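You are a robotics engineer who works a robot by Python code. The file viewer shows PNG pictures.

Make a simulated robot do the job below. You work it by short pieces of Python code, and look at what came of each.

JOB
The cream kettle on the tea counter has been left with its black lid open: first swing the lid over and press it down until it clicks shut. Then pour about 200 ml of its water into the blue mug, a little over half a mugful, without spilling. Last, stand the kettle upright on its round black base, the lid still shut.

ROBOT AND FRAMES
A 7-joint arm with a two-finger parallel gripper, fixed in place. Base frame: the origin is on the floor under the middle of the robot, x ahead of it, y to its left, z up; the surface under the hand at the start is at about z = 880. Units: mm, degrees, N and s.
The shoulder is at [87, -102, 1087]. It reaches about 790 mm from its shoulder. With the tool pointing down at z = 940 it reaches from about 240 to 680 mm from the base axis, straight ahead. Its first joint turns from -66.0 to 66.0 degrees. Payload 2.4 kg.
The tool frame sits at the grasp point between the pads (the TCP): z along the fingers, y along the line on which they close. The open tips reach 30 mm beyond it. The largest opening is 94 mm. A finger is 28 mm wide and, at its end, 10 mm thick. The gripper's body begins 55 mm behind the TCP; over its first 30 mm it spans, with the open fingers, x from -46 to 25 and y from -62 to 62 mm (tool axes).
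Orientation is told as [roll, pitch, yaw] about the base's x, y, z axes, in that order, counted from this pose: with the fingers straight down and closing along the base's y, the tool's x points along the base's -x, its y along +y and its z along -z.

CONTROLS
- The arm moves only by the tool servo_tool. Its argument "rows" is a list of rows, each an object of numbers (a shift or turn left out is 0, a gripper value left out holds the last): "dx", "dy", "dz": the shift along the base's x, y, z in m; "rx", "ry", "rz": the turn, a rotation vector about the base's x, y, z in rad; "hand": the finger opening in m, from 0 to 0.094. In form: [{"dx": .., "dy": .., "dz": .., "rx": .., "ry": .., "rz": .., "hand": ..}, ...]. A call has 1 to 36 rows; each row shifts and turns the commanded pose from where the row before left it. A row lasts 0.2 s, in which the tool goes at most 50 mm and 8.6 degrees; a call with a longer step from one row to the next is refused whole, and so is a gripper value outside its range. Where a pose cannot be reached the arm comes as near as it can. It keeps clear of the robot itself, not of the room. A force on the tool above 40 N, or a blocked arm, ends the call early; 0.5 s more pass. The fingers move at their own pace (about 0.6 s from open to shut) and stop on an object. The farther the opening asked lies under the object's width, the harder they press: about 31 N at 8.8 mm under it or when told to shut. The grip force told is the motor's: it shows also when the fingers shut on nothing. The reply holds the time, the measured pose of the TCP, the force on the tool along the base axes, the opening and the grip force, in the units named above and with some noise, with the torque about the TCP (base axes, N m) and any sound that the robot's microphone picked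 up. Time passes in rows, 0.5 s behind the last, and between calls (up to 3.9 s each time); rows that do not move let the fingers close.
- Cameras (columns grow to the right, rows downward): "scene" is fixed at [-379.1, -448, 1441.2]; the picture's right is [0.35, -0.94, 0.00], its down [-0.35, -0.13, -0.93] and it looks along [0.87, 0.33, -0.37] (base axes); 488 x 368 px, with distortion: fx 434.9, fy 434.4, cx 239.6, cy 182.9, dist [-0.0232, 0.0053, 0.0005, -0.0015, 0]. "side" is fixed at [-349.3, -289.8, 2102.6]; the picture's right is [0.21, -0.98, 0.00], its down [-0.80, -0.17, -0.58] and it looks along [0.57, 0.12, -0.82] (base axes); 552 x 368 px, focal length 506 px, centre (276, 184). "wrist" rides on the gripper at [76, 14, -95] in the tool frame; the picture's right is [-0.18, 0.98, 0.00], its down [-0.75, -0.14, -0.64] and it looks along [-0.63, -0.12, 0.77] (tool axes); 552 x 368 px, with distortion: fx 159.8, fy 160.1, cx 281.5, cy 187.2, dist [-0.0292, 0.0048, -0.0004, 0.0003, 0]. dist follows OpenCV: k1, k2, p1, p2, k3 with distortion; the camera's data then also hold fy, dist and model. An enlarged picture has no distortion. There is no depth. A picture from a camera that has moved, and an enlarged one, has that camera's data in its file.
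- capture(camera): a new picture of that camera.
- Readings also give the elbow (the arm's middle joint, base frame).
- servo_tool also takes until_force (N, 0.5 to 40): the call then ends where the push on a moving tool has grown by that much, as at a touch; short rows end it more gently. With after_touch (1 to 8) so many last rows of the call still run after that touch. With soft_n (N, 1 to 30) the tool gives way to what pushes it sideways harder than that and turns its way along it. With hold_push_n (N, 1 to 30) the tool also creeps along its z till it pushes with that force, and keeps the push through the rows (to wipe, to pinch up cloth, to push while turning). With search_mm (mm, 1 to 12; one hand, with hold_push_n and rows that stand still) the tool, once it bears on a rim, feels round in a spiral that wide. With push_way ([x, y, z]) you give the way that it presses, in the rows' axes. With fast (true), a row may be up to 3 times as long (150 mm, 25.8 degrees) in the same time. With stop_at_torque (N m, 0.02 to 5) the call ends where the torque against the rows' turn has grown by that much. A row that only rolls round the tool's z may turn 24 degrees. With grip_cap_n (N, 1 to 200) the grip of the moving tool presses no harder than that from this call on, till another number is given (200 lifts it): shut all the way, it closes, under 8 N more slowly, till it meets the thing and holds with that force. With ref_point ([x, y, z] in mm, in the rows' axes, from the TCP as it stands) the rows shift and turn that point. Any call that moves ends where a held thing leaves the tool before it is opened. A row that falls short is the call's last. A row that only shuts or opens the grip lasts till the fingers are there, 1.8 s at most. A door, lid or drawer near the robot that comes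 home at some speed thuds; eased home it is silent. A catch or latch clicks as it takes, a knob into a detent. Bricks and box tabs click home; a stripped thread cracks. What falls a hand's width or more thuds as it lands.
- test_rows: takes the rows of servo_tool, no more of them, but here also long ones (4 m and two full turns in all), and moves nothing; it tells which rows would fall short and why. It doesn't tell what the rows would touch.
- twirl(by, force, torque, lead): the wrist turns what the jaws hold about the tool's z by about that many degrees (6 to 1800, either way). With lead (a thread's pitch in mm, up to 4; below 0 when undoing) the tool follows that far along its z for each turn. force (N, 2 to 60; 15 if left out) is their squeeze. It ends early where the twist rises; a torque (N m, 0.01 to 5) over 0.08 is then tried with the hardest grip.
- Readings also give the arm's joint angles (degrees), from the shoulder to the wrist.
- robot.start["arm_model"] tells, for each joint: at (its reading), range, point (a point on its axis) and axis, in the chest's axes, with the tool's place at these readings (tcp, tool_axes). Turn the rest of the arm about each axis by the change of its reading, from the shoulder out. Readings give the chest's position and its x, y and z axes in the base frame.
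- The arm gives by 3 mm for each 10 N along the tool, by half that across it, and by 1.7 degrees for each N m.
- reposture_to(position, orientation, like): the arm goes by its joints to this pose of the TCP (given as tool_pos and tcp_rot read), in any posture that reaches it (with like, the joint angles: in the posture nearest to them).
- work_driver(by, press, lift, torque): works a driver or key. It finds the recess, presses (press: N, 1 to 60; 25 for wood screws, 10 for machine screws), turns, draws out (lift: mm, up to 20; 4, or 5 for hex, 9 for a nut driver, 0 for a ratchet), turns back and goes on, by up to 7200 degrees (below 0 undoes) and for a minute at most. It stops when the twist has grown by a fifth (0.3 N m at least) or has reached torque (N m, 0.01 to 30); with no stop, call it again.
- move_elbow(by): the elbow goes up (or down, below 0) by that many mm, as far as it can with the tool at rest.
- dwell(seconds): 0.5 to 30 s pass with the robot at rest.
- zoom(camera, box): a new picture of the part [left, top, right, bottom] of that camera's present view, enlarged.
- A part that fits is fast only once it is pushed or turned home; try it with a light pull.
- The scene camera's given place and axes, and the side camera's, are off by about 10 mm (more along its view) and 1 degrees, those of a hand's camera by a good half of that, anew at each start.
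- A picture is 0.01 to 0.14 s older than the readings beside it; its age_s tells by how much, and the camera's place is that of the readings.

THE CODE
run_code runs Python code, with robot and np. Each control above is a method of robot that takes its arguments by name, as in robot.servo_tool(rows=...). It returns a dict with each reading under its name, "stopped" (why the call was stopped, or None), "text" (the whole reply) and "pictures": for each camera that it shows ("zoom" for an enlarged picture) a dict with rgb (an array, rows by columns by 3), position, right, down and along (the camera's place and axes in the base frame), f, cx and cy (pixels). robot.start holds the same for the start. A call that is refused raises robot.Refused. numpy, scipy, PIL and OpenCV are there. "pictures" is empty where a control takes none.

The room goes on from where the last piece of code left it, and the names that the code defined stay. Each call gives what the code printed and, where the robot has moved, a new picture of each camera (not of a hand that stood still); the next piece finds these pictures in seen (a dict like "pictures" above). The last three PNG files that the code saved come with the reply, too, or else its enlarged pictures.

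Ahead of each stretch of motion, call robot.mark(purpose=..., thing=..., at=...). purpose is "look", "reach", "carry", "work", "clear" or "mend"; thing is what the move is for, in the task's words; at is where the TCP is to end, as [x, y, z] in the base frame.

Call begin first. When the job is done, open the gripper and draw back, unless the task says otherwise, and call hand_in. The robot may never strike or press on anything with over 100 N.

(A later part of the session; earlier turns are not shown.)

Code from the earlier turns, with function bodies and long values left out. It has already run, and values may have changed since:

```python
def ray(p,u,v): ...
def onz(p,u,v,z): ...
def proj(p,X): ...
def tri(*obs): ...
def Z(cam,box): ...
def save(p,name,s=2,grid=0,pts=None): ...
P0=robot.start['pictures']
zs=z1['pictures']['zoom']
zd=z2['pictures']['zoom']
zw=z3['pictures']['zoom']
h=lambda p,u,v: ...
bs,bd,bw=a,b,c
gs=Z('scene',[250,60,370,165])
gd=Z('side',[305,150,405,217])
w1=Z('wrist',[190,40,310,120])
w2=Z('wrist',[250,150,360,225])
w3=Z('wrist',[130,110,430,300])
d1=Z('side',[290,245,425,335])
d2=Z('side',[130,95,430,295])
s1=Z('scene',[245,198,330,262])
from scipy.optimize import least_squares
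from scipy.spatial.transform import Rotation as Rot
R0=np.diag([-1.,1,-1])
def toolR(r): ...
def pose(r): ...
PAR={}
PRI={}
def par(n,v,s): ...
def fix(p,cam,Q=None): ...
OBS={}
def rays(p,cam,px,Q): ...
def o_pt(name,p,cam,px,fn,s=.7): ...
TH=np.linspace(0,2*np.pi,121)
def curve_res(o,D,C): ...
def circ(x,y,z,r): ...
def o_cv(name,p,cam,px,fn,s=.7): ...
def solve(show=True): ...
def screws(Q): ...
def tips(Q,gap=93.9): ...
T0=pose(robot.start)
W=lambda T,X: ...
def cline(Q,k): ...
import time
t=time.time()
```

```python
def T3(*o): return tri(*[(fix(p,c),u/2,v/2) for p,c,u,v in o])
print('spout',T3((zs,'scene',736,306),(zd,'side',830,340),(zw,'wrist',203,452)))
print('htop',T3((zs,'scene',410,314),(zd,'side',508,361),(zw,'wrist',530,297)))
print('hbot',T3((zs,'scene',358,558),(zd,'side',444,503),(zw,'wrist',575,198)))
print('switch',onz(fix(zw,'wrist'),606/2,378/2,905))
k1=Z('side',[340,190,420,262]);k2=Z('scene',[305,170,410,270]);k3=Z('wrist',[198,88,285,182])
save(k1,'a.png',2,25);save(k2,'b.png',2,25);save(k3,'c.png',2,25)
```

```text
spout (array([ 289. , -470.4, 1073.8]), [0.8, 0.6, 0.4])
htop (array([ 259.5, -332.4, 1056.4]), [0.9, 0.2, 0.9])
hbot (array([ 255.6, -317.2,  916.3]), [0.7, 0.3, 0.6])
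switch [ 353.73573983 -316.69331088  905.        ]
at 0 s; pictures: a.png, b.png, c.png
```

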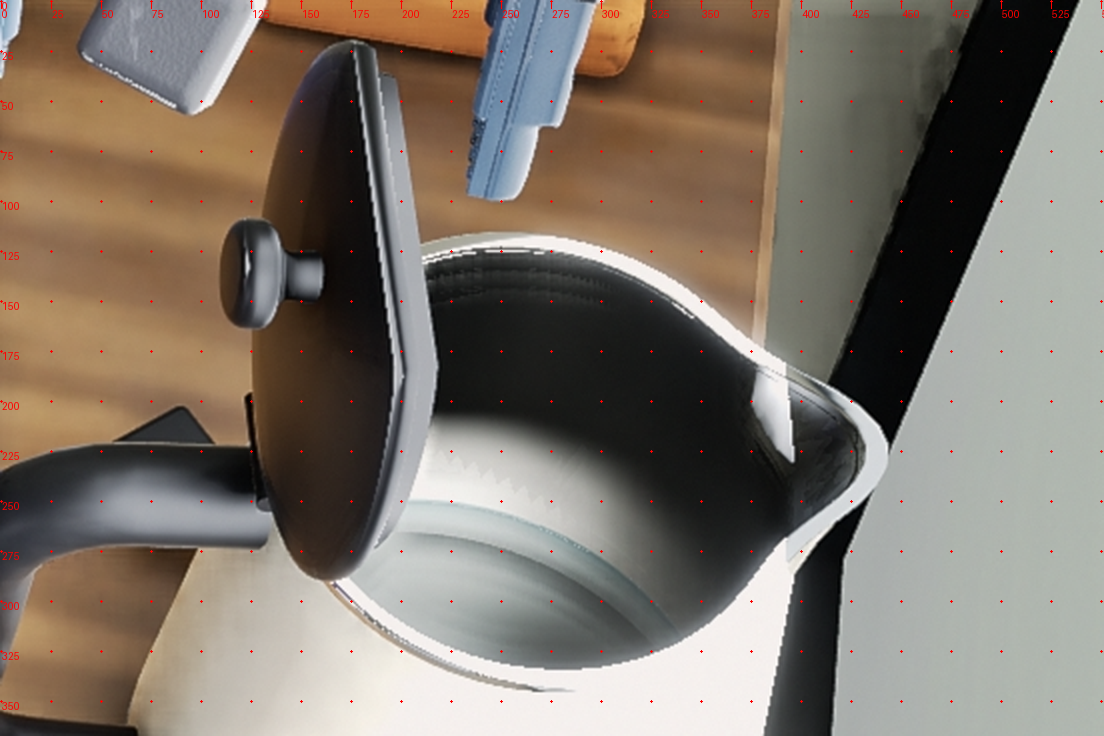

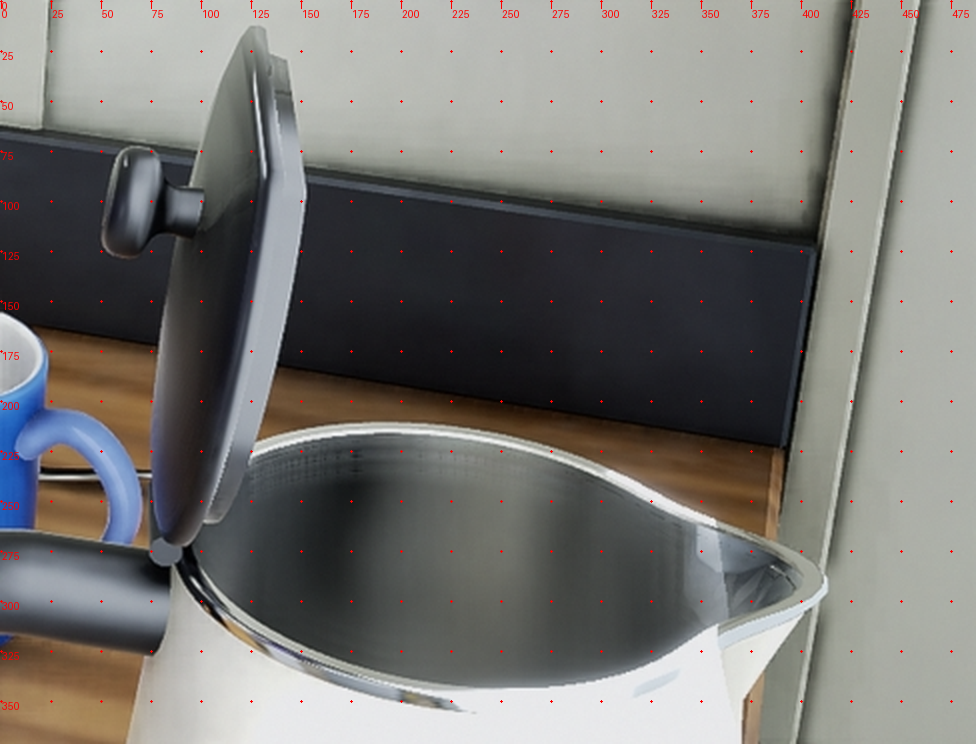

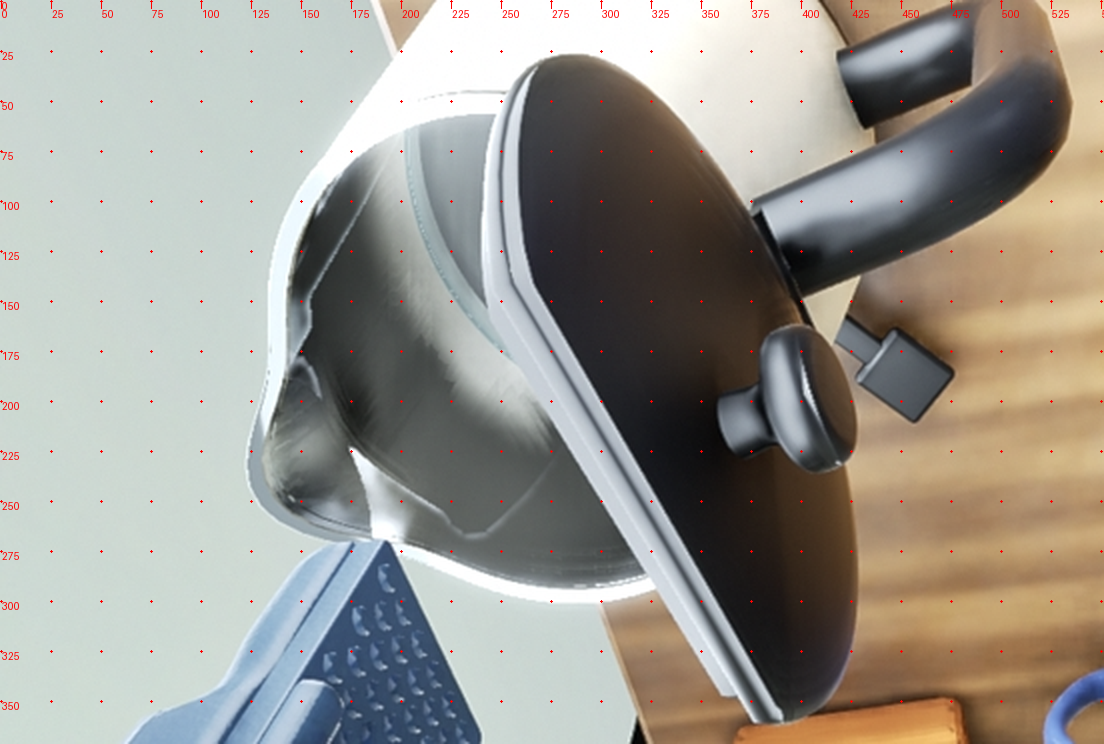

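```python
KC=np.r_[PAR['kc'],0];sd_=np.array([289-255.6,-470.4+317.2,0]);SD=sd_/np.linalg.norm(sd_);LT=np.cross([0,0,1],SD)
print(SD,np.degrees(np.arctan2(SD[1],SD[0])))
def K(X): X=np.array(X)-KC;return np.array([X@SD,X@LT,X[2]]).round(1)
def KW(r,l,z): return KC+r*SD+l*LT+[0,0,z]
def onplane(p,c,u,v):
    o,d=ray(fix(p,c),u/2,v/2);return K(o+d*((KC-o)@LT)/(d@LT))
print('knob',K(PAR['knob']))
print('lid corner near',K(T3((k1,'side',397,372),(k2,'scene',270,62),(k3,'wrist',530,283))[0]),T3((k1,'side',397,372),(k3,'wrist',530,283)))
print('lid corner far',K(T3((k1,'side',360,44),(k2,'scene',257,28),(k3,'wrist',778,716))[0]),T3((k1,'side',360,44),(k2,'scene',257,28),(k3,'wrist',778,716)))
print('hinge near end',K(T3((k1,'side',263,503),(k2,'scene',166,552),(k3,'wrist',757,210))[0]))
for px in[(410,314),(360,307),(320,304),(290,322),(274,350),(266,420),(258,490),(266,522),(290,543),(330,553)]: print('h',px,onplane(zs,'scene',*px))
print('outer/inner',onplane(zs,'scene',244,420),onplane(zs,'scene',287,422),onplane(zs,'scene',350,281),onplane(zs,'scene',350,331))
for px in[(440,359),(400,366),(368,395),(358,440),(350,475)]: print('hd',px,onplane(zd,'side',*px))
def wall(p,c,u,v):
    o,d=ray(fix(p,c),u/2,v/2)
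    for z in np.arange(1060,870,-.5):
        X=o+d*(z-o[2])/d[2];r=np.linalg.norm((X-KC)[:2])
        if r>75-(z-895)/180*20: return z,round(r,1)
print('water',[wall(k1,'side',*x) for x in[(440,500),(540,521),(620,570),(675,632)]],[wall(k3,'wrist',*x) for x in[(406,150),(420,235),(460,310),(500,352)]])
print('floor',[wall(k1,'side',*x) for x in[(420,532),(520,550),(600,598),(645,645)]],[wall(k3,'wrist',*x) for x in[(419,150),(436,230),(480,305)]])
print('panel top of frame?')
for cam,pp in(('scene',[(484,10),(450,170),(414,360)]),('side',[(496,5),(450,125),(415,215)])):
    print(cam,[ (lambda o,d:(o+d*(-520-o[1])/d[1]).round())(*ray(fix(P0[cam],cam),*x)) for x in pp])
print([onz(fix(P0['side'],'side'),u,v,0).round() for u,v in[(397,300),(395,360),(404,300),(402,360)]])
print([onz(fix(w1,'wrist'),u/2,v/2,0).round() for u,v in[(287,2),(331,150),(335,2),(378,138),(415,2),(458,118)]])
```

```text
[ 0.21301211 -0.97704956  0.        ] -77.701071744389
knob [ -73.3   -0.5 1154.3]
lid corner near [ -53.9  -47.1 1202.4] (array([ 224.3, -351.6, 1177.2]), [0.2, 0.2])
lid corner far [ -48.6   41.8 1179.4] (array([ 303.1, -334.9, 1179.4]), [0.3, 1.3, 1.2])
hinge near end [ -62.7  -13.7 1077. ]
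h (410, 314) [ -59.4    0.  1056.6]
h (360, 307) [ -82.2   -0.  1058.1]
h (320, 304) [-100.5    0.  1058. ]
h (290, 322) [-113.9    0.  1047.2]
h (274, 350) [-120.8   -0.  1031.3]
h (266, 420) [-123.3    0.   991.9]
h (258, 490) [-125.8   -0.   950.8]
h (266, 522) [-121.3   -0.   932.1]
h (290, 543) [-109.     0.   920.9]
h (330, 553) [-89.1  -0.  917.2]
outer/inner [-133.8   -0.   990.7] [-113.2   -0.   991.8] [ -87.5    0.  1071.4] [ -86.1    0.  1045. ]
hd (440, 359) [ -90.9   -0.  1058.1]
hd (400, 366) [-108.3   -0.  1052.1]
hd (368, 395) [-120.9   -0.  1025.3]
hd (358, 440) [-122.6    0.   981.4]
hd (350, 475) [-124.1   -0.   945.4]
water [(np.float64(926.0), np.float64(71.7)), (np.float64(927.5), np.float64(71.5)), (np.float64(926.0), np.float64(71.6)), (np.float64(922.5), np.float64(72.0))] [(np.float64(929.5), np.float64(71.2)), (np.float64(931.0), np.float64(71.1)), (np.float64(930.5), np.float64(71.2)), (np.float64(929.0), np.float64(71.4))]
floor [(np.float64(904.5), np.float64(74.0)), (np.float64(906.0), np.float64(73.9)), (np.float64(903.0), np.float64(74.1)), (np.float64(898.5), np.float64(74.8))] [(np.float64(907.5), np.float64(73.7)), (np.float64(910.0), np.float64(73.4)), (np.float64(909.5), np.float64(73.5))]
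panel top of frame?
scene [array([ 292., -520., 1434.]), array([ 322., -520., 1205.]), array([ 289., -520.,  857.])]
side [array([ 548., -520., 1518.]), array([ 535., -520., 1195.]), array([ 526., -520.,  804.])]
[array([ 609., -607.,    0.]), array([ 347., -617.,    0.]), array([ 615., -637.,    0.]), array([ 353., -645.,    0.])]
[array([  21., -669.,    0.]), array([ 101., -671.,    0.]), array([  27., -636.,    0.]), array([ 100., -635.,    0.]), array([  37., -582.,    0.]), array([ 100., -573.,    0.])]
at 0 s; pictures: none, as the robot has not moved
```

```python
print('microwave',T3((d2,'side',185,255),(bw,'wrist',1016,328)),onz(fix(d2,'side'),30/2,632/2,885))
o,d=ray(fix(d2,'side'),128/2,38/2);print(o+d*(530-o[0])/d[0])
print('white mug',onz(fix(d2,'side'),232/2,497/2,975))
def Rk(az,tilt=0):
    # tool rotation for kettle spout azimuth az, tipped forward by tilt
    return Rot.from_euler('z',az,degrees=True).as_matrix()@Rot.from_euler('y',tilt,degrees=True).as_matrix()@R0
AZ=-77.7
def mkrows(start,poses):
    rows=[];p,R=start
    for q in poses:
        d=(q[0]-p)/1000;w=Rot.from_matrix(q[1]@R.T).as_rotvec()
        r=dict(zip(('dx','dy','dz','rx','ry','rz'),map(float,[*d,*w])))
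        if len(q)>2 and q[2] is not None:r['hand']=float(q[2])/1000
        rows.append(r);p,R=q[0],q[1]
    return rows
def az2(a): a=np.radians(a);return np.array([np.cos(a),np.sin(a),0])
G=KW(-114,0,1021);RG=Rk(AZ)
lipT=RG.T@(KW(80,0,1074)-G);print(lipT)
MUG=PAR['mug'][:3].copy();BASE=PAR['base'][:3].copy()
def bylip(L,az,t): R=Rk(az,t);return (L-R@lipT,R)
for azp in(-85,-100):
    ps=[(KW(-82,0,1197),RG),(KW(21,0,1113),RG),(KW(-114,0,1130),RG),(G,RG),(G+[0,0,120],RG)]
    ps+=[bylip(MUG+[0,0,z]-az2(azp)*15,azp,t) for z,t in((200,10),(110,45),(45,65),(35,80),(35,90))]
    ps+=[bylip(MUG+[0,0,120]-az2(azp)*40,azp,45),(np.r_[BASE[:2],1080]-114*az2(-35),Rk(-35)),(np.r_[BASE[:2],1030]-114*az2(-35),Rk(-35))]
    print([p[0].round() for p in ps])
    print(robot.test_rows(rows=mkrows(T0,ps))['text'])
```

```text
microwave (array([506.1, 200.4, 893.9]), [0.3, 0.3]) [160.58636727 205.87322113 885.        ]
[ 530.          213.01838429 1120.46814413]
white mug [250.08972704  67.71419377 975.        ]
[-193.99999997   -0.00362886  -53.        ]
[array([ 255., -311., 1197.]), array([ 277., -412., 1113.]), array([ 248., -280., 1130.]), array([ 248., -280., 1021.]), array([ 248., -280., 1141.]), array([ 498.,    8., 1158.]), array([ 500.,  -18., 1186.]), array([ 504.,  -62., 1174.]), array([ 508., -106., 1193.]), array([ 511., -139., 1205.]), array([ 498.,    7., 1196.]), array([ 438.,  116., 1080.]), array([ 438.,  116., 1030.])]
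would fall short: row 10 (row 10: joint 1, 6 at its end (1 is at the shoulder); short by 14.0 mm and 4.0 degrees; another posture of the arm reaches the last pose)
[array([ 255., -311., 1197.]), array([ 277., -412., 1113.]), array([ 248., -280., 1130.]), array([ 248., -280., 1021.]), array([ 248., -280., 1141.]), array([ 554.,    5., 1158.]), array([ 549.,  -20., 1186.]), array([ 542.,  -64., 1174.]), array([ 534., -107., 1193.]), array([ 528., -140., 1205.]), array([ 554.,    5., 1196.]), array([ 438.,  116., 1080.]), array([ 438.,  116., 1030.])]
every row is in reach
at 0 s; pictures: scene, wrist, side
```

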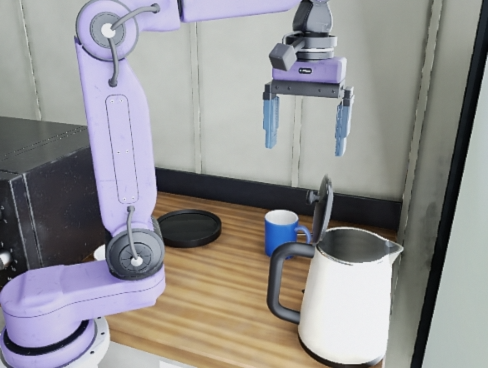

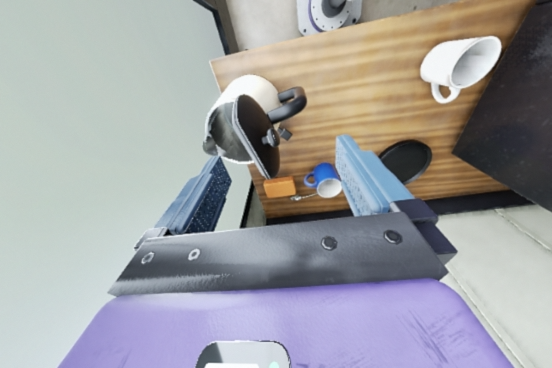

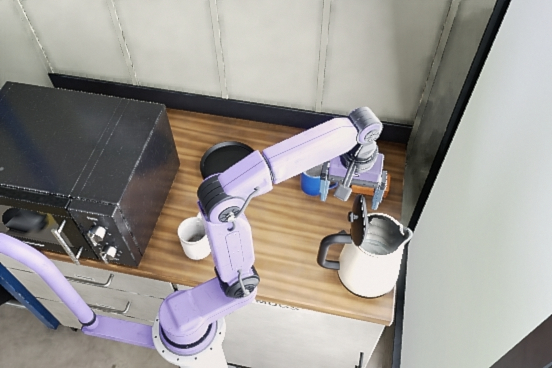

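```python
sm=lambda s:(lambda s:s*s*(3-2*s))(np.clip(s,0,1))
CMD=[T0[0].copy(),T0[1].copy()];LAST=robot.start
def go(ps,quiet=False,**kw):
    global LAST
    r=robot.servo_tool(rows=mkrows(CMD,ps),**kw);LAST=r
    if r['stopped']: CMD[:]=pose(r)
    else: CMD[:]=[np.array(ps[-1][0]),ps[-1][1]]
    if not quiet: print(r['text'],'\ncmd',CMD[0].round(1))
    return r
A=KW(-78,0,1197);ps=[]
for i in range(1,14):
    s=i/13;a=np.interp(i,[0,1,10,11,13],[0,.055,.955,1,1])
    p=T0[0]+(A-T0[0])*np.array([a,a,sm(s)**1.5]);ps.append((p,Rk(AZ*a),94-50*min(1,i/6)))
robot.mark(purpose='reach',thing='black lid of the kettle',at=A.round().tolist())
r1=go(ps)
```

```text
t: 3.0
tool_pos: [256.3, -313.9, 1198.0]
tcp_rot: [0.0, -0.3, -77.7]
wrist_force: [0.9, 0.1, -0.3]
ft_torque: [0.03, -0.02, -0.01]
finger_gap: 43.7
finger_force: 0.2
joint angles: [37.0, 20.4, -3.8, 102.8, -0.1, 80.7, 20.4]
elbow: [110.8, -89.0, 1411.2]
joints allow a turn about the tool's z of: [160.0, -200.0]
chest position: [-0.7, -0.2, 1120.6]
chest axes: [[1.0, 0.0, 0.0], [0.0, 1.0, 0.0], [0.0, 0.0, 1.0]] 
cmd [ 256.  -315.1 1197. ]
at 3 s; pictures: scene, wrist, side
```

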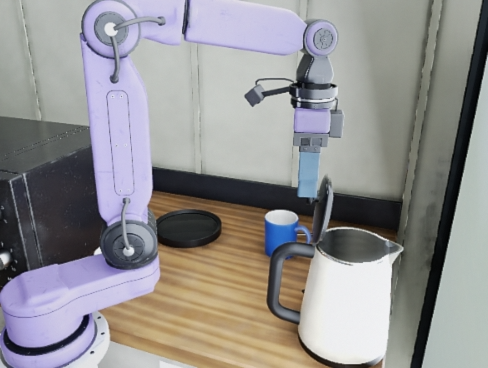

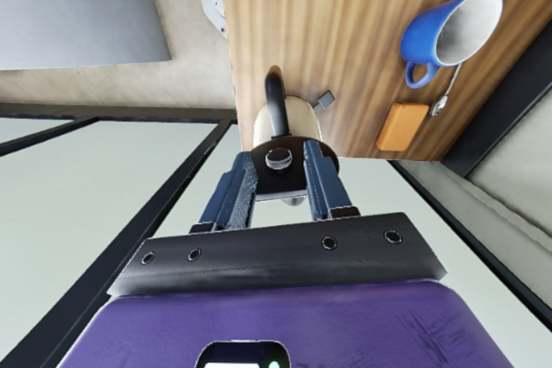

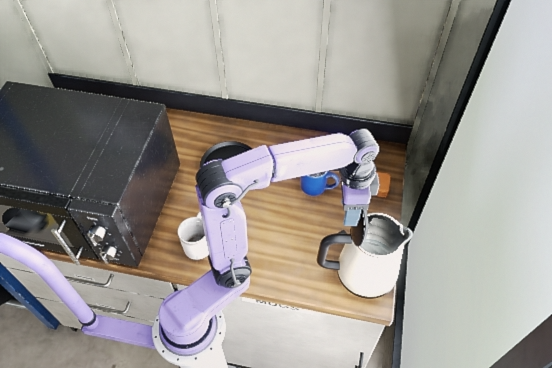

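```python
T1=pose(r1)
e1=Z('scene',[265,125,375,250]);e2=Z('wrist',[220,55,350,215]);e3=Z('wrist',[370,0,520,170])
pts=[KW(r,0,z) for r,z in((-60,1057),(-100,1058),(-114,1047),(-121,1031),(-123,992),(-125.5,950))]+[PAR['knob']]+list(W(T1,tips(PAR,43.7)))+list(circ(*PAR['mug'])[::6])
save(fix(e1,'scene'),'a.png',2,0,pts);save(fix(e2,'wrist'),'b.png',2,0,pts);save(fix(e3,'wrist'),'c.png',2,0,pts)
e4=Z('side',[280,155,372,217])
```

```text
at 3 s; pictures: a.png, b.png, c.png
```

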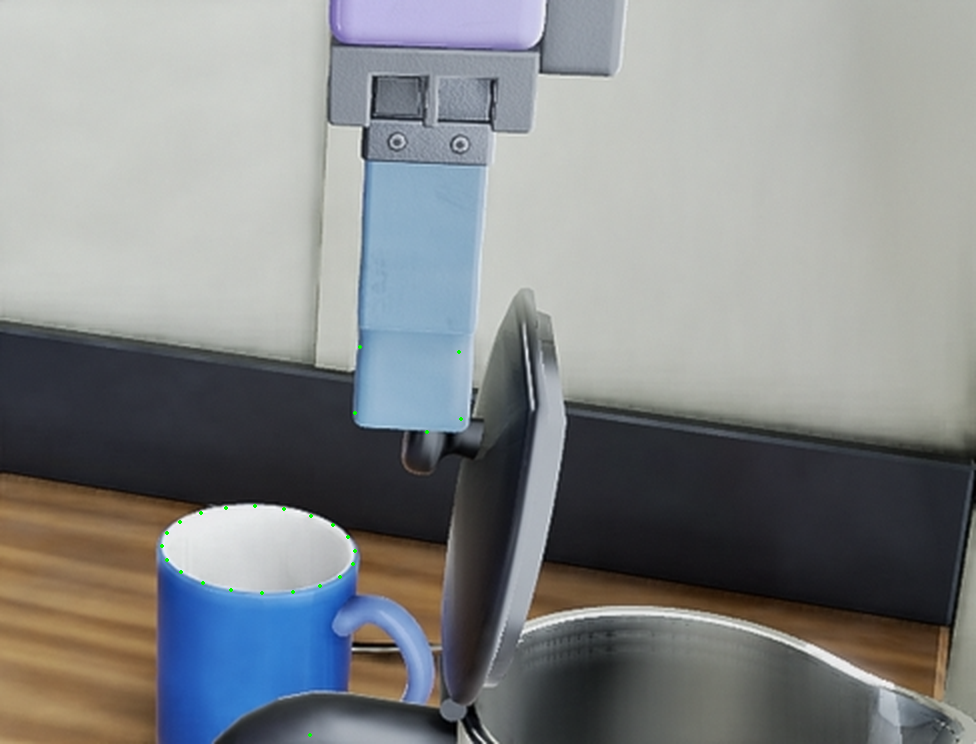

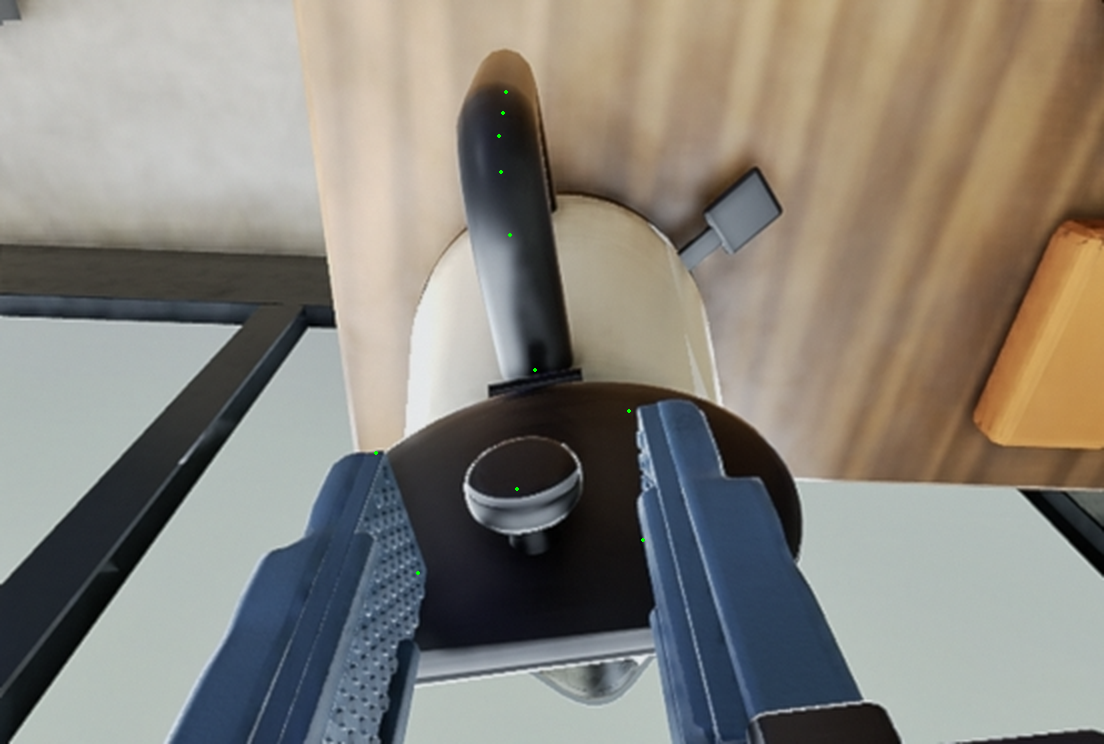

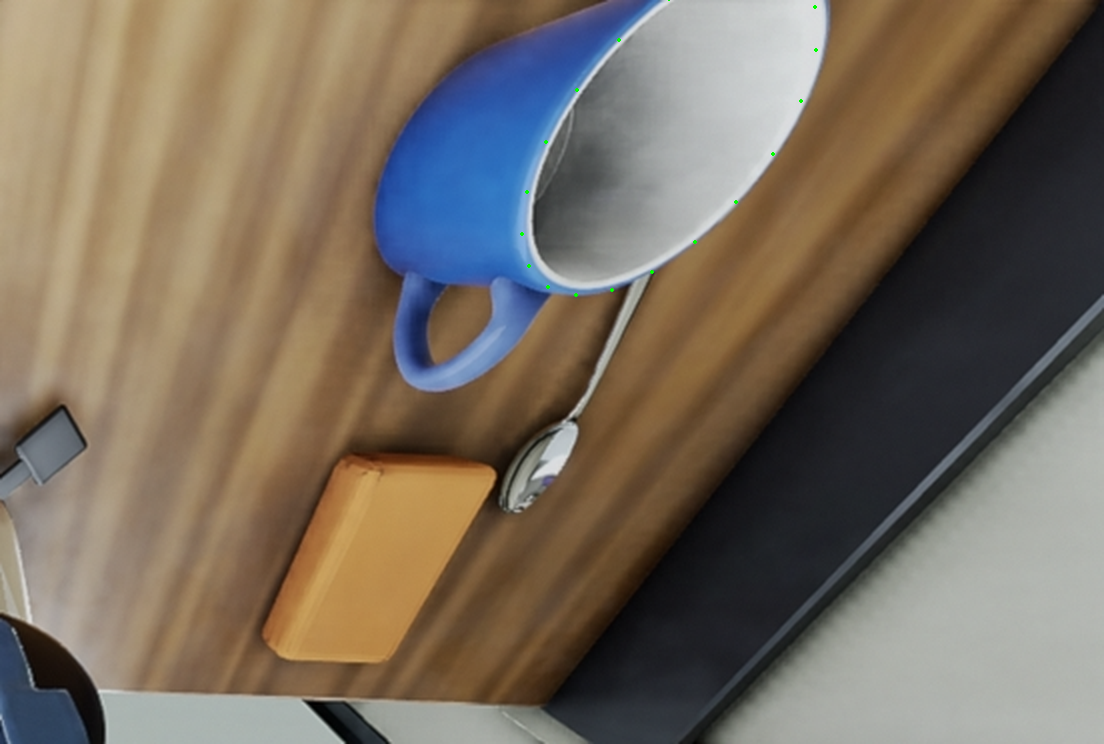

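```python
def lidp(phi,al,n=6.5):
    f=np.radians(phi);return KW(-62.7+al*np.cos(f)-n*np.sin(f)-14,0,1077+al*np.sin(f)+n*np.cos(f)+30)
ps=[(lidp(f,np.interp(f,[0,50,80],[95,90,89])),RG) for f in np.arange(80,-1,-5)]
robot.mark(purpose='work',thing='black lid of the kettle',at=ps[-1][0].round().tolist())
r2=go(ps,until_force=3)
print(K(r2['tool_pos']))
e1=Z('scene',[285,170,415,280]);e2=Z('wrist',[215,90,355,215])
save(e1,'a.png',2);save(e2,'b.png',2)
```

```text
t: 9.3
tool_pos: [276.6, -407.0, 1116.4]
tcp_rot: [0.0, -0.2, -77.7]
wrist_force: [0.1, 1.1, 1.1]
ft_torque: [0.01, -0.01, 0.01]
finger_gap: 43.7
finger_force: 0.1
joint angles: [41.0, 20.3, 16.1, 96.4, -0.1, 67.3, 16.4]
elbow: [153.5, -182.0, 1391.8]
joints allow a turn about the tool's z of: [160.0, -190.0]
chest position: [-0.7, -0.2, 1120.6]
chest axes: [[1.0, 0.0, 0.0], [0.0, 1.0, 0.0], [0.0, 0.0, 1.0]]
heard: click
stopped in row 17: the force on the tool changed by as much as was asked; the commanded pose now lies on the row's line, as far along as the tool got 
cmd [ 276.6 -407.  1116.4]
[  16.2    0.6 1116.4]
at 9 s; pictures: scene, wrist, side, a.png, b.png
```

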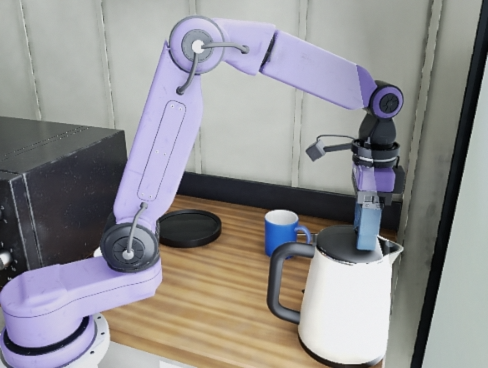

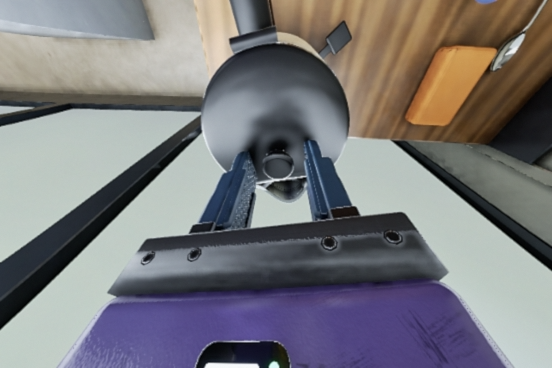

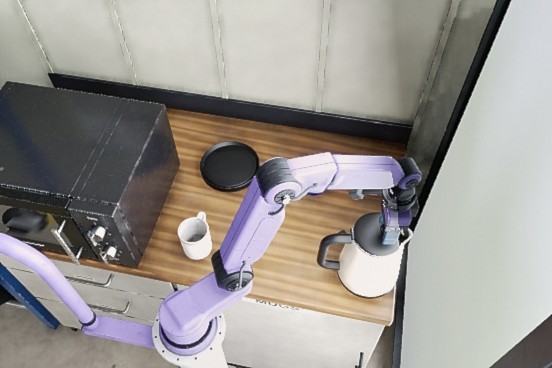

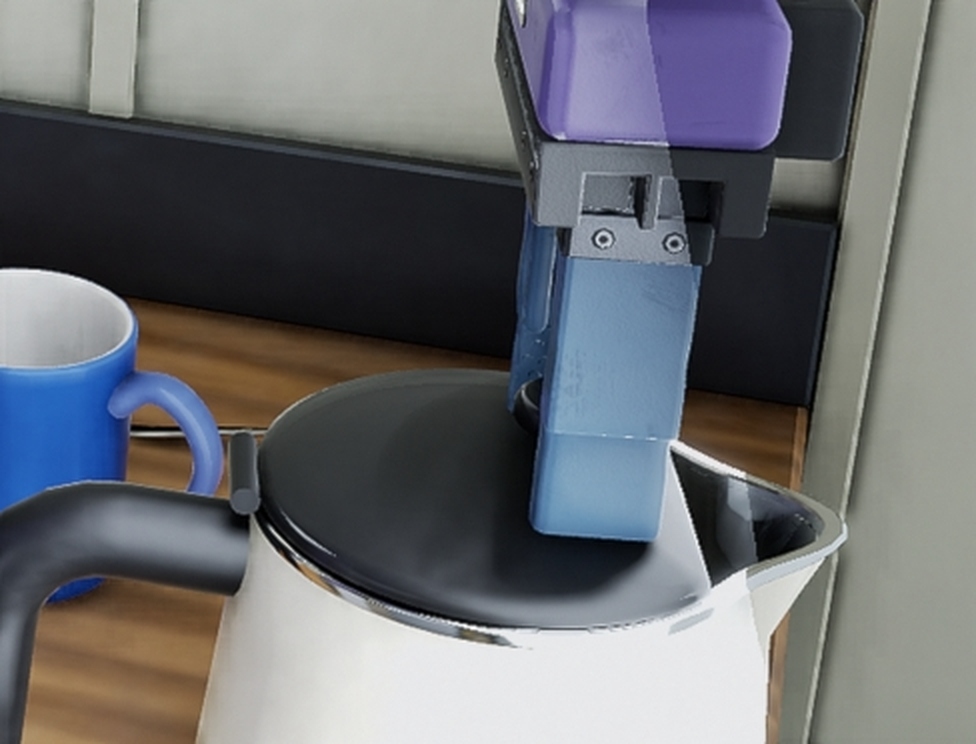

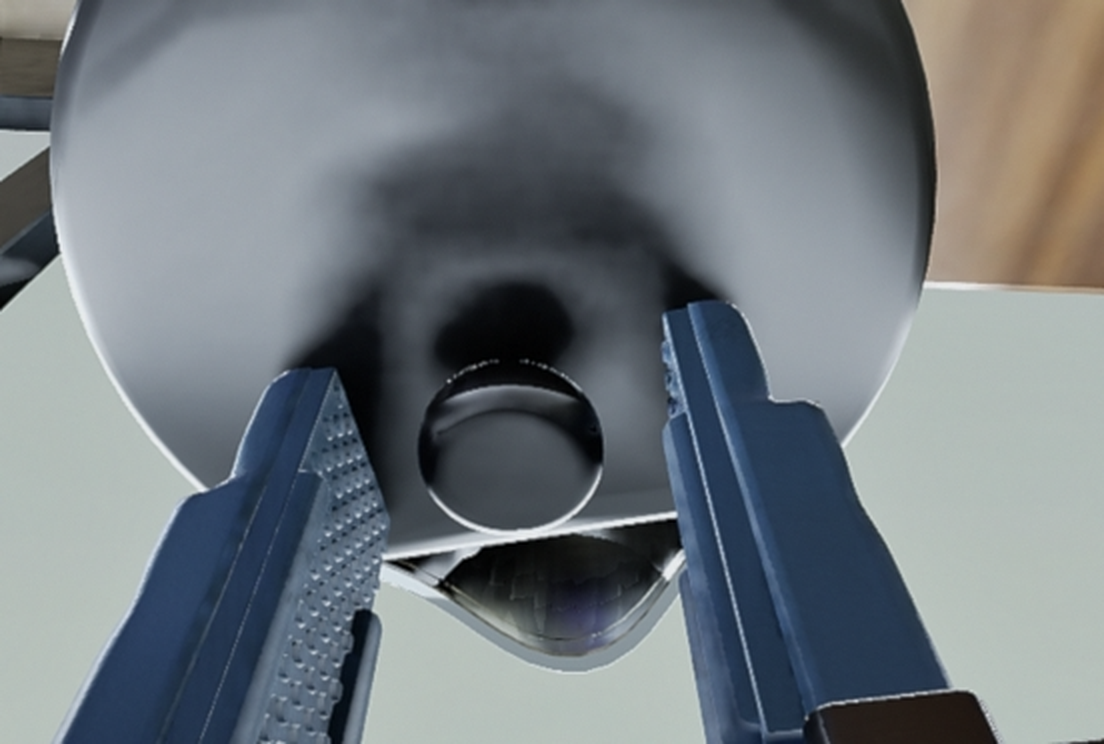

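```python
b2=Z('side',[185,135,275,197]);m2=Z('side',[280,155,372,217])
from scipy.interpolate import CubicSpline,PchipInterpolator
def spl(pts,n,ease=True):
    pts=np.array(pts,float);s=np.r_[0,np.cumsum(np.linalg.norm(np.diff(pts[:,:3],axis=0),axis=1))];s/=s[-1]
    u=np.arange(1,n+1)/n
    return PchipInterpolator(s,pts)(.3*u+.7*sm(u) if ease else u)
G=KW(-115,0.3,1019)
path=spl([CMD[0],KW(8,0,1130),KW(-50,0,1137),KW(-104,0,1122),KW(-115,.3,1080),G],13)
robot.mark(purpose='reach',thing='handle of the kettle',at=G.round().tolist())
r3=go([(p,RG) for p in path]+[(G,RG)]*3)
e1=Z('scene',[245,195,415,345]);e2=Z('wrist',[190,80,380,240])
save(e1,'a.png',2);save(e2,'b.png',2);save(fix(b2,'side'),'c.png',2,0,circ(*PAR['base'])[::5])
```

```text
t: 12.6
tool_pos: [248.5, -279.8, 1017.7]
tcp_rot: [-0.1, 0.3, -77.7]
wrist_force: [0.2, 0.6, -0.3]
mean force: [0.02, 0.22, 0.04]
ft_torque: [-0.01, 0.02, 0.01]
finger_gap: 43.7
finger_force: 0.0
joint angles: [33.2, 23.5, 6.2, 134.2, 0.0, 39.9, 20.9]
elbow: [144.0, -119.9, 1409.0]
joints allow a turn about the tool's z of: [160.0, -210.0]
chest position: [-0.7, -0.2, 1120.6]
chest axes: [[1.0, 0.0, 0.0], [0.0, 1.0, 0.0], [0.0, 0.0, 1.0]] 
cmd [ 248.4 -278.9 1019. ]
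at 13 s; pictures: scene, wrist, side, a.png, b.png, c.png
```

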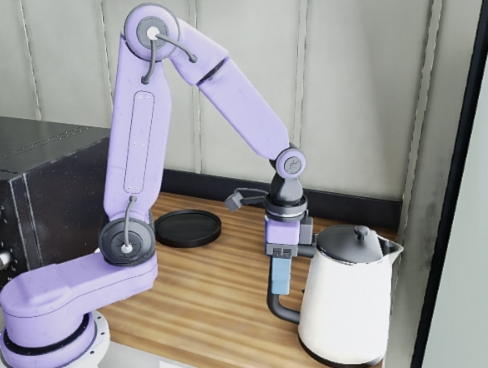

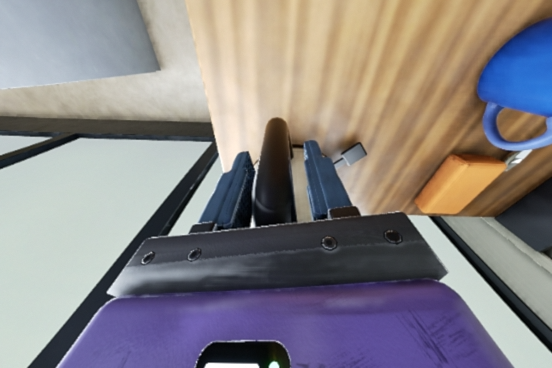

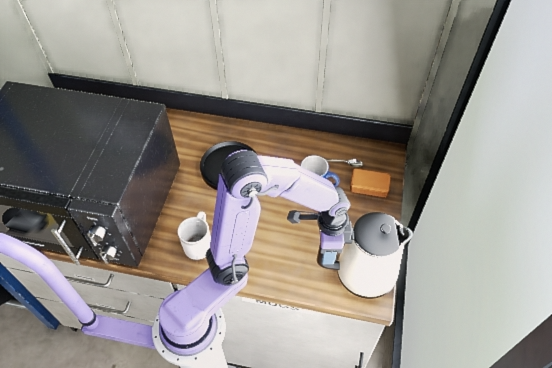

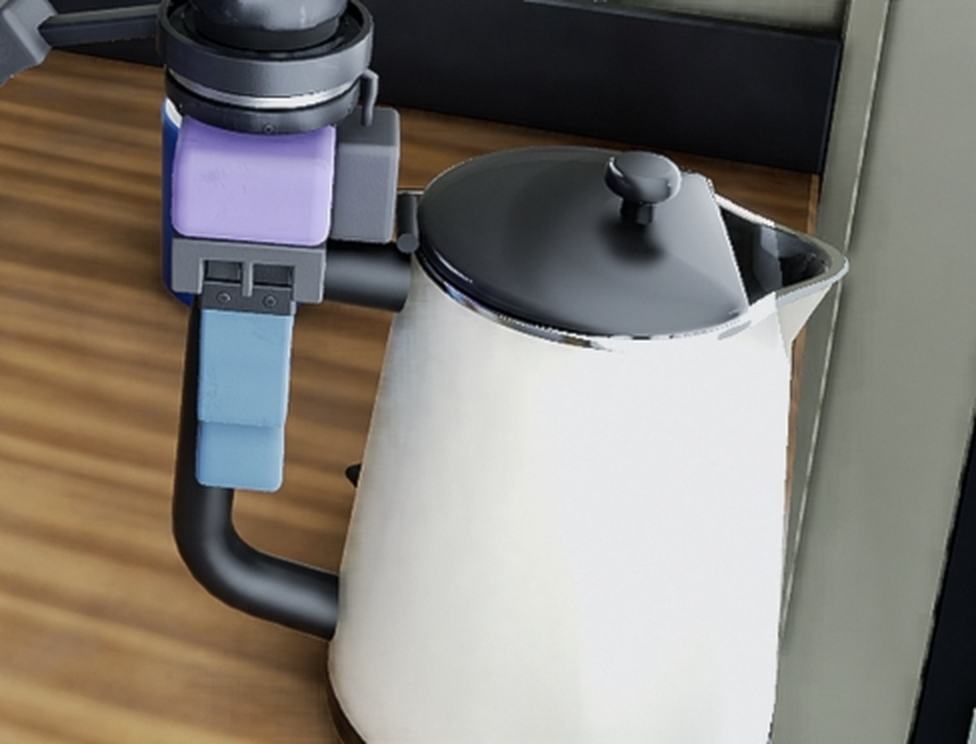

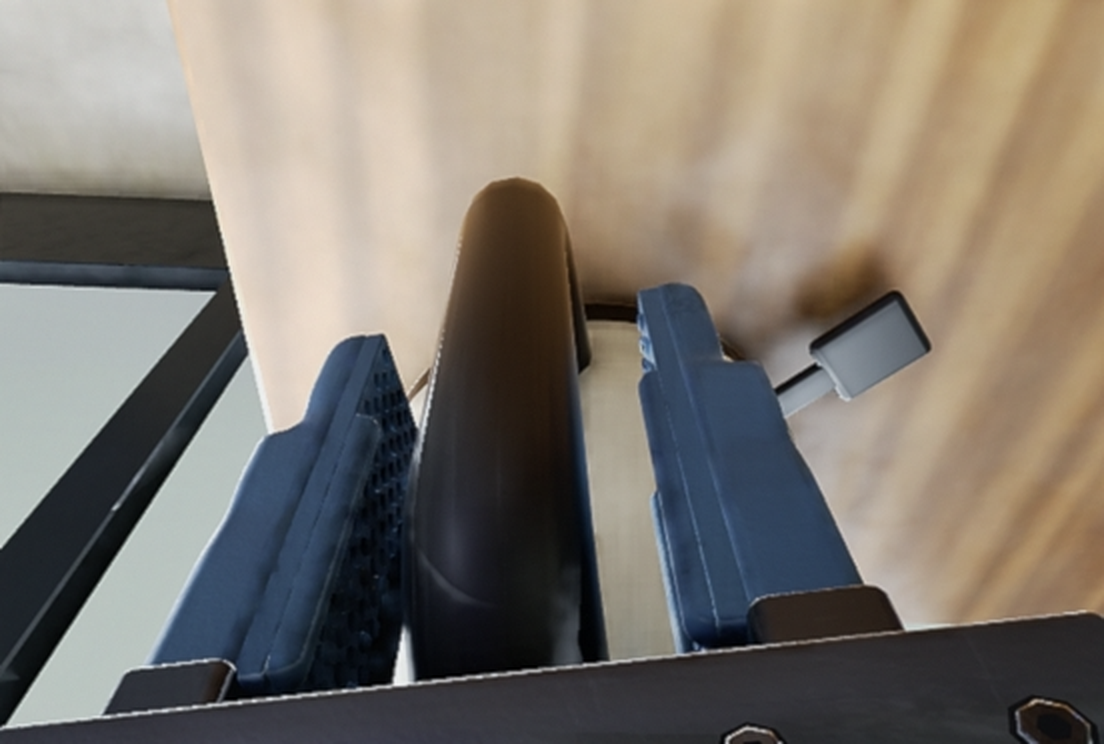

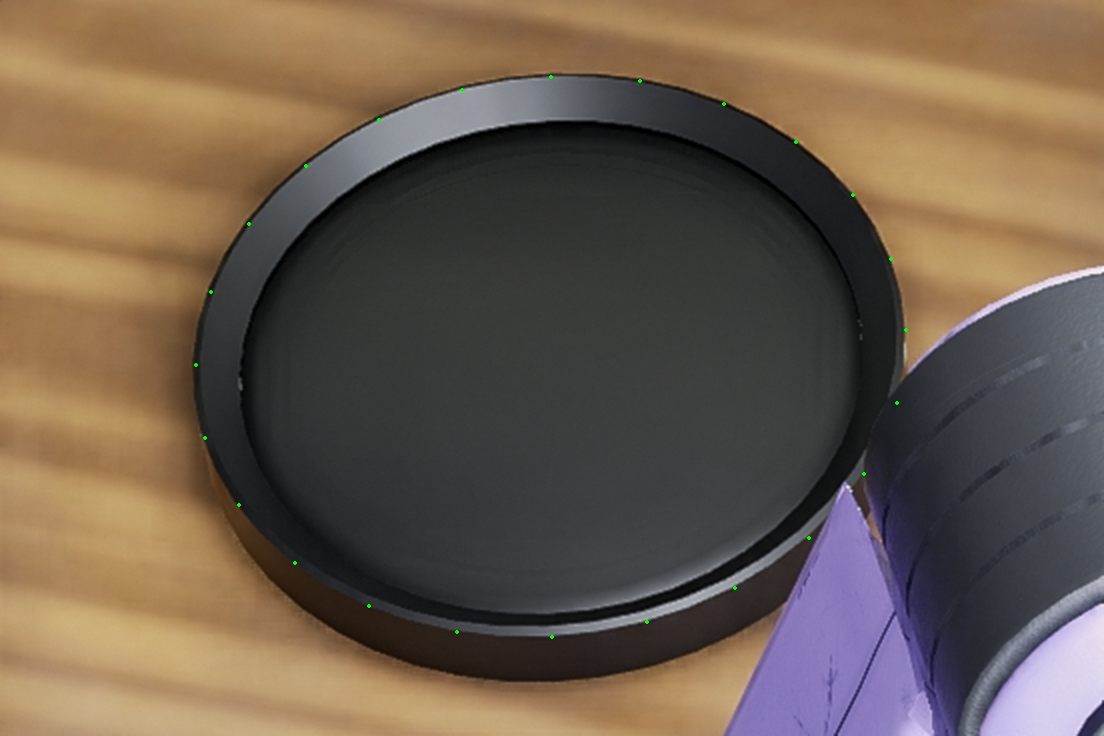

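```python
robot.mark(purpose='reach',thing='handle of the kettle',at=G.round().tolist())
r4=go([(G,RG,0),(G,RG,0)])
T4=pose(r4);gw0=Z('wrist',[235,95,385,195]);gs0=Z('scene',[245,200,425,368])
U=G+[0,0,30]
robot.mark(purpose='carry',thing='cream kettle',at=U.round().tolist())
r5=go([(G+[0,0,z],RG) for z in(1.5,4,8,13,19,25,29,30,30,30,30,30)])
T5=pose(r5);gw1=Z('wrist',[235,95,385,195]);gs1=Z('scene',[245,185,425,368])
save(gw0,'a.png',2);save(gw1,'b.png',2);save(gs1,'c.png',2)
```

```text
t: 13.6
tool_pos: [248.5, -279.7, 1017.8]
tcp_rot: [-0.1, 0.3, -77.7]
wrist_force: [0.6, 0.3, -0.4]
mean force: [0.0, -0.09, -0.09]
ft_torque: [0.02, -0.02, -0.06]
finger_gap: 28.1
finger_force: 30.8
joint angles: [33.2, 23.5, 6.2, 134.2, 0.0, 39.9, 20.9]
elbow: [144.0, -119.9, 1409.0]
joints allow a turn about the tool's z of: [160.0, -210.0]
chest position: [-0.7, -0.2, 1120.6]
chest axes: [[1.0, 0.0, 0.0], [0.0, 1.0, 0.0], [0.0, 0.0, 1.0]] 
cmd [ 248.4 -278.9 1019. ]
t: 16.1
tool_pos: [249.0, -279.8, 1048.8]
tcp_rot: [0.1, 0.5, -77.8]
wrist_force: [1.4, -0.9, -10.9]
mean force: [-0.41, -1.09, -10.34]
ft_torque: [0.39, 0.1, 0.0]
finger_gap: 28.2
finger_force: 30.7
joint angles: [33.3, 23.6, 1.4, 131.6, 0.4, 47.3, 20.5]
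elbow: [130.0, -100.8, 1410.8]
joints allow a turn about the tool's z of: [160.0, -210.0]
chest position: [-0.6, -0.3, 1120.6]
chest axes: [[1.0, 0.0, -0.0001], [0.0, 1.0, 0.0001], [0.0001, -0.0001, 1.0]] 
cmd [ 248.4 -278.9 1049. ]
at 16 s; pictures: scene, wrist, side, a.png, b.png, c.png
```

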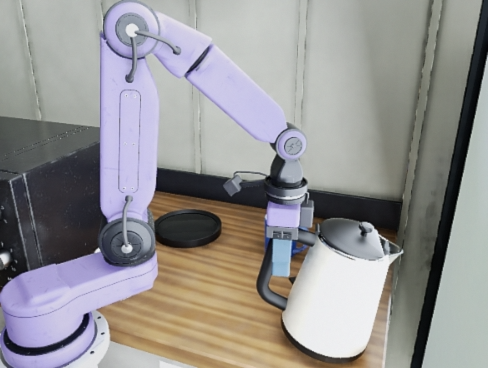

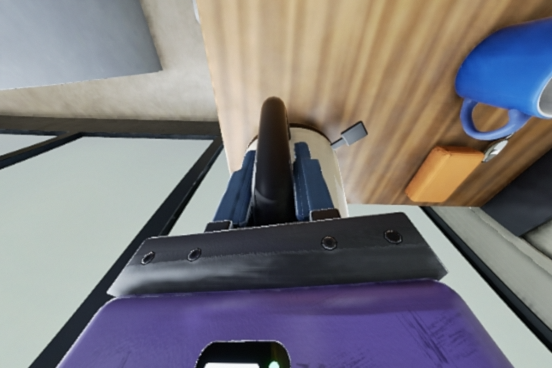

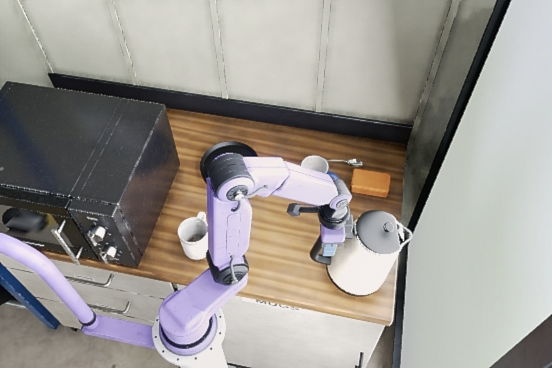

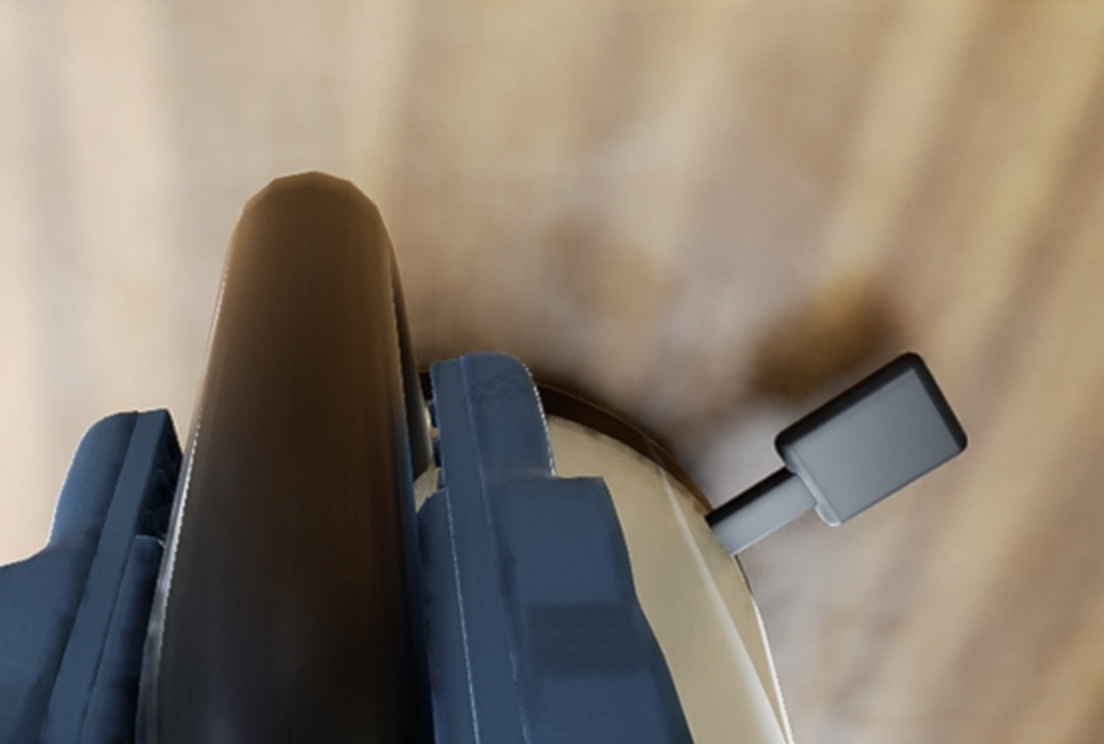

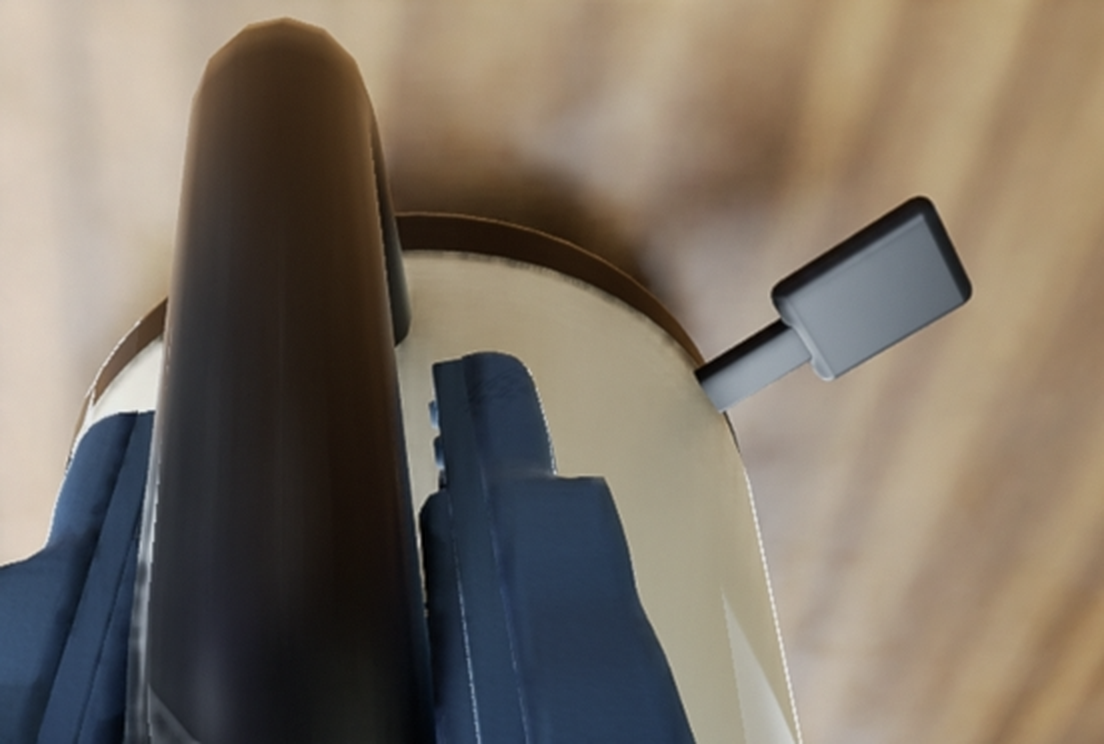

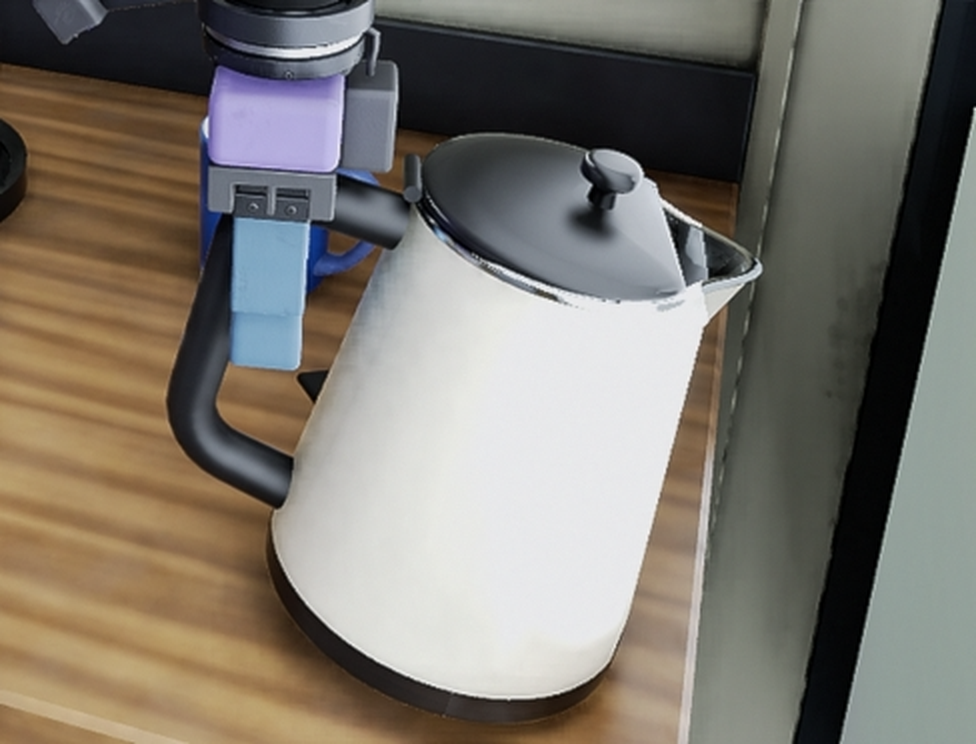

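```python
print([onplane(e1,'scene',*x) for x in[(848,268),(644,172),(409,280),(338,607)]])
print([onplane(gs1,'scene',*x) for x in[(761,270),(612,168),(404,223),(290,482)]])
a_=np.array([onplane(e1,'scene',*x) for x in[(848,268),(644,172),(409,280),(338,607)]])[:,[0,2]]-K(T4[0])[[0,2]]
b_=np.array([onplane(gs1,'scene',*x) for x in[(761,270),(612,168),(404,223),(290,482)]])[:,[0,2]]-K(T5[0])[[0,2]]
za=a_@[1,1j];zb=b_@[1,1j];q=np.vdot(za-za.mean(),zb-zb.mean());q/=abs(q);t_=zb.mean()-q*za.mean()
print('angle',np.degrees(np.angle(q)),'pivot rel TCP',t_/(1-q),abs(q*za+t_-zb))
fe=q*((77+114)+1j*(881.5-1017.8))+t_;print('front edge',fe,fe.imag+T5[0][2])
def onr(p,u,v,r):
    o,d=ray(fix(p,'wrist'),u/2,v/2);return K(o+d*(r-(o-KC)@SD)/(d@SD))
print('width',onr(e2,440,335,-123.5),onr(e2,574,312,-123.5),onr(e2,412,520,-121),onr(e2,590,500,-121))
print('finger',onr(e2,383,336,-127.5),onr(e2,640,293,-127.5),'rails',onr(e2,380,428,-125.5),onr(e2,639,390,-125.5))
c1=Z('wrist',[235,145,325,235]);c2=Z('side',[300,200,420,305]);c3=Z('scene',[252,225,325,315])
save(c1,'a.png',2);save(c2,'b.png',2);save(c3,'c.png',2)
```

```text
[array([  81.4,    0. , 1072.9]), array([  13.4,   -0. , 1102.7]), array([ -58.9,   -0. , 1055.2]), array([-75.1,   0. , 915.9])]
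[array([  81.7,   -0. , 1068.3]), array([  19.3,   -0. , 1109.1]), array([ -59.8,    0. , 1077.2]), array([-100.4,    0. ,  943. ])]
angle -10.503737043087765 pivot rel TCP (2.3928841317046943+38.022972093851415j) [0.24265106 1.23996654 0.64232129 0.76678415]
front edge (156.06049626157863-167.7618857992717j) 881.0381142007283
width [-123.5  -12.6  987.7] [-123.5   11.9  987.2] [-121.   -11.5 1035.9] [-121.    12.1 1036.6]
finger [-127.5  -21.1  992.9] [-127.5   23.4  992.6] rails [-125.5  -17.4 1019.4] [-125.5   20.4 1019.5]
at 16 s; pictures: a.png, b.png, c.png
```

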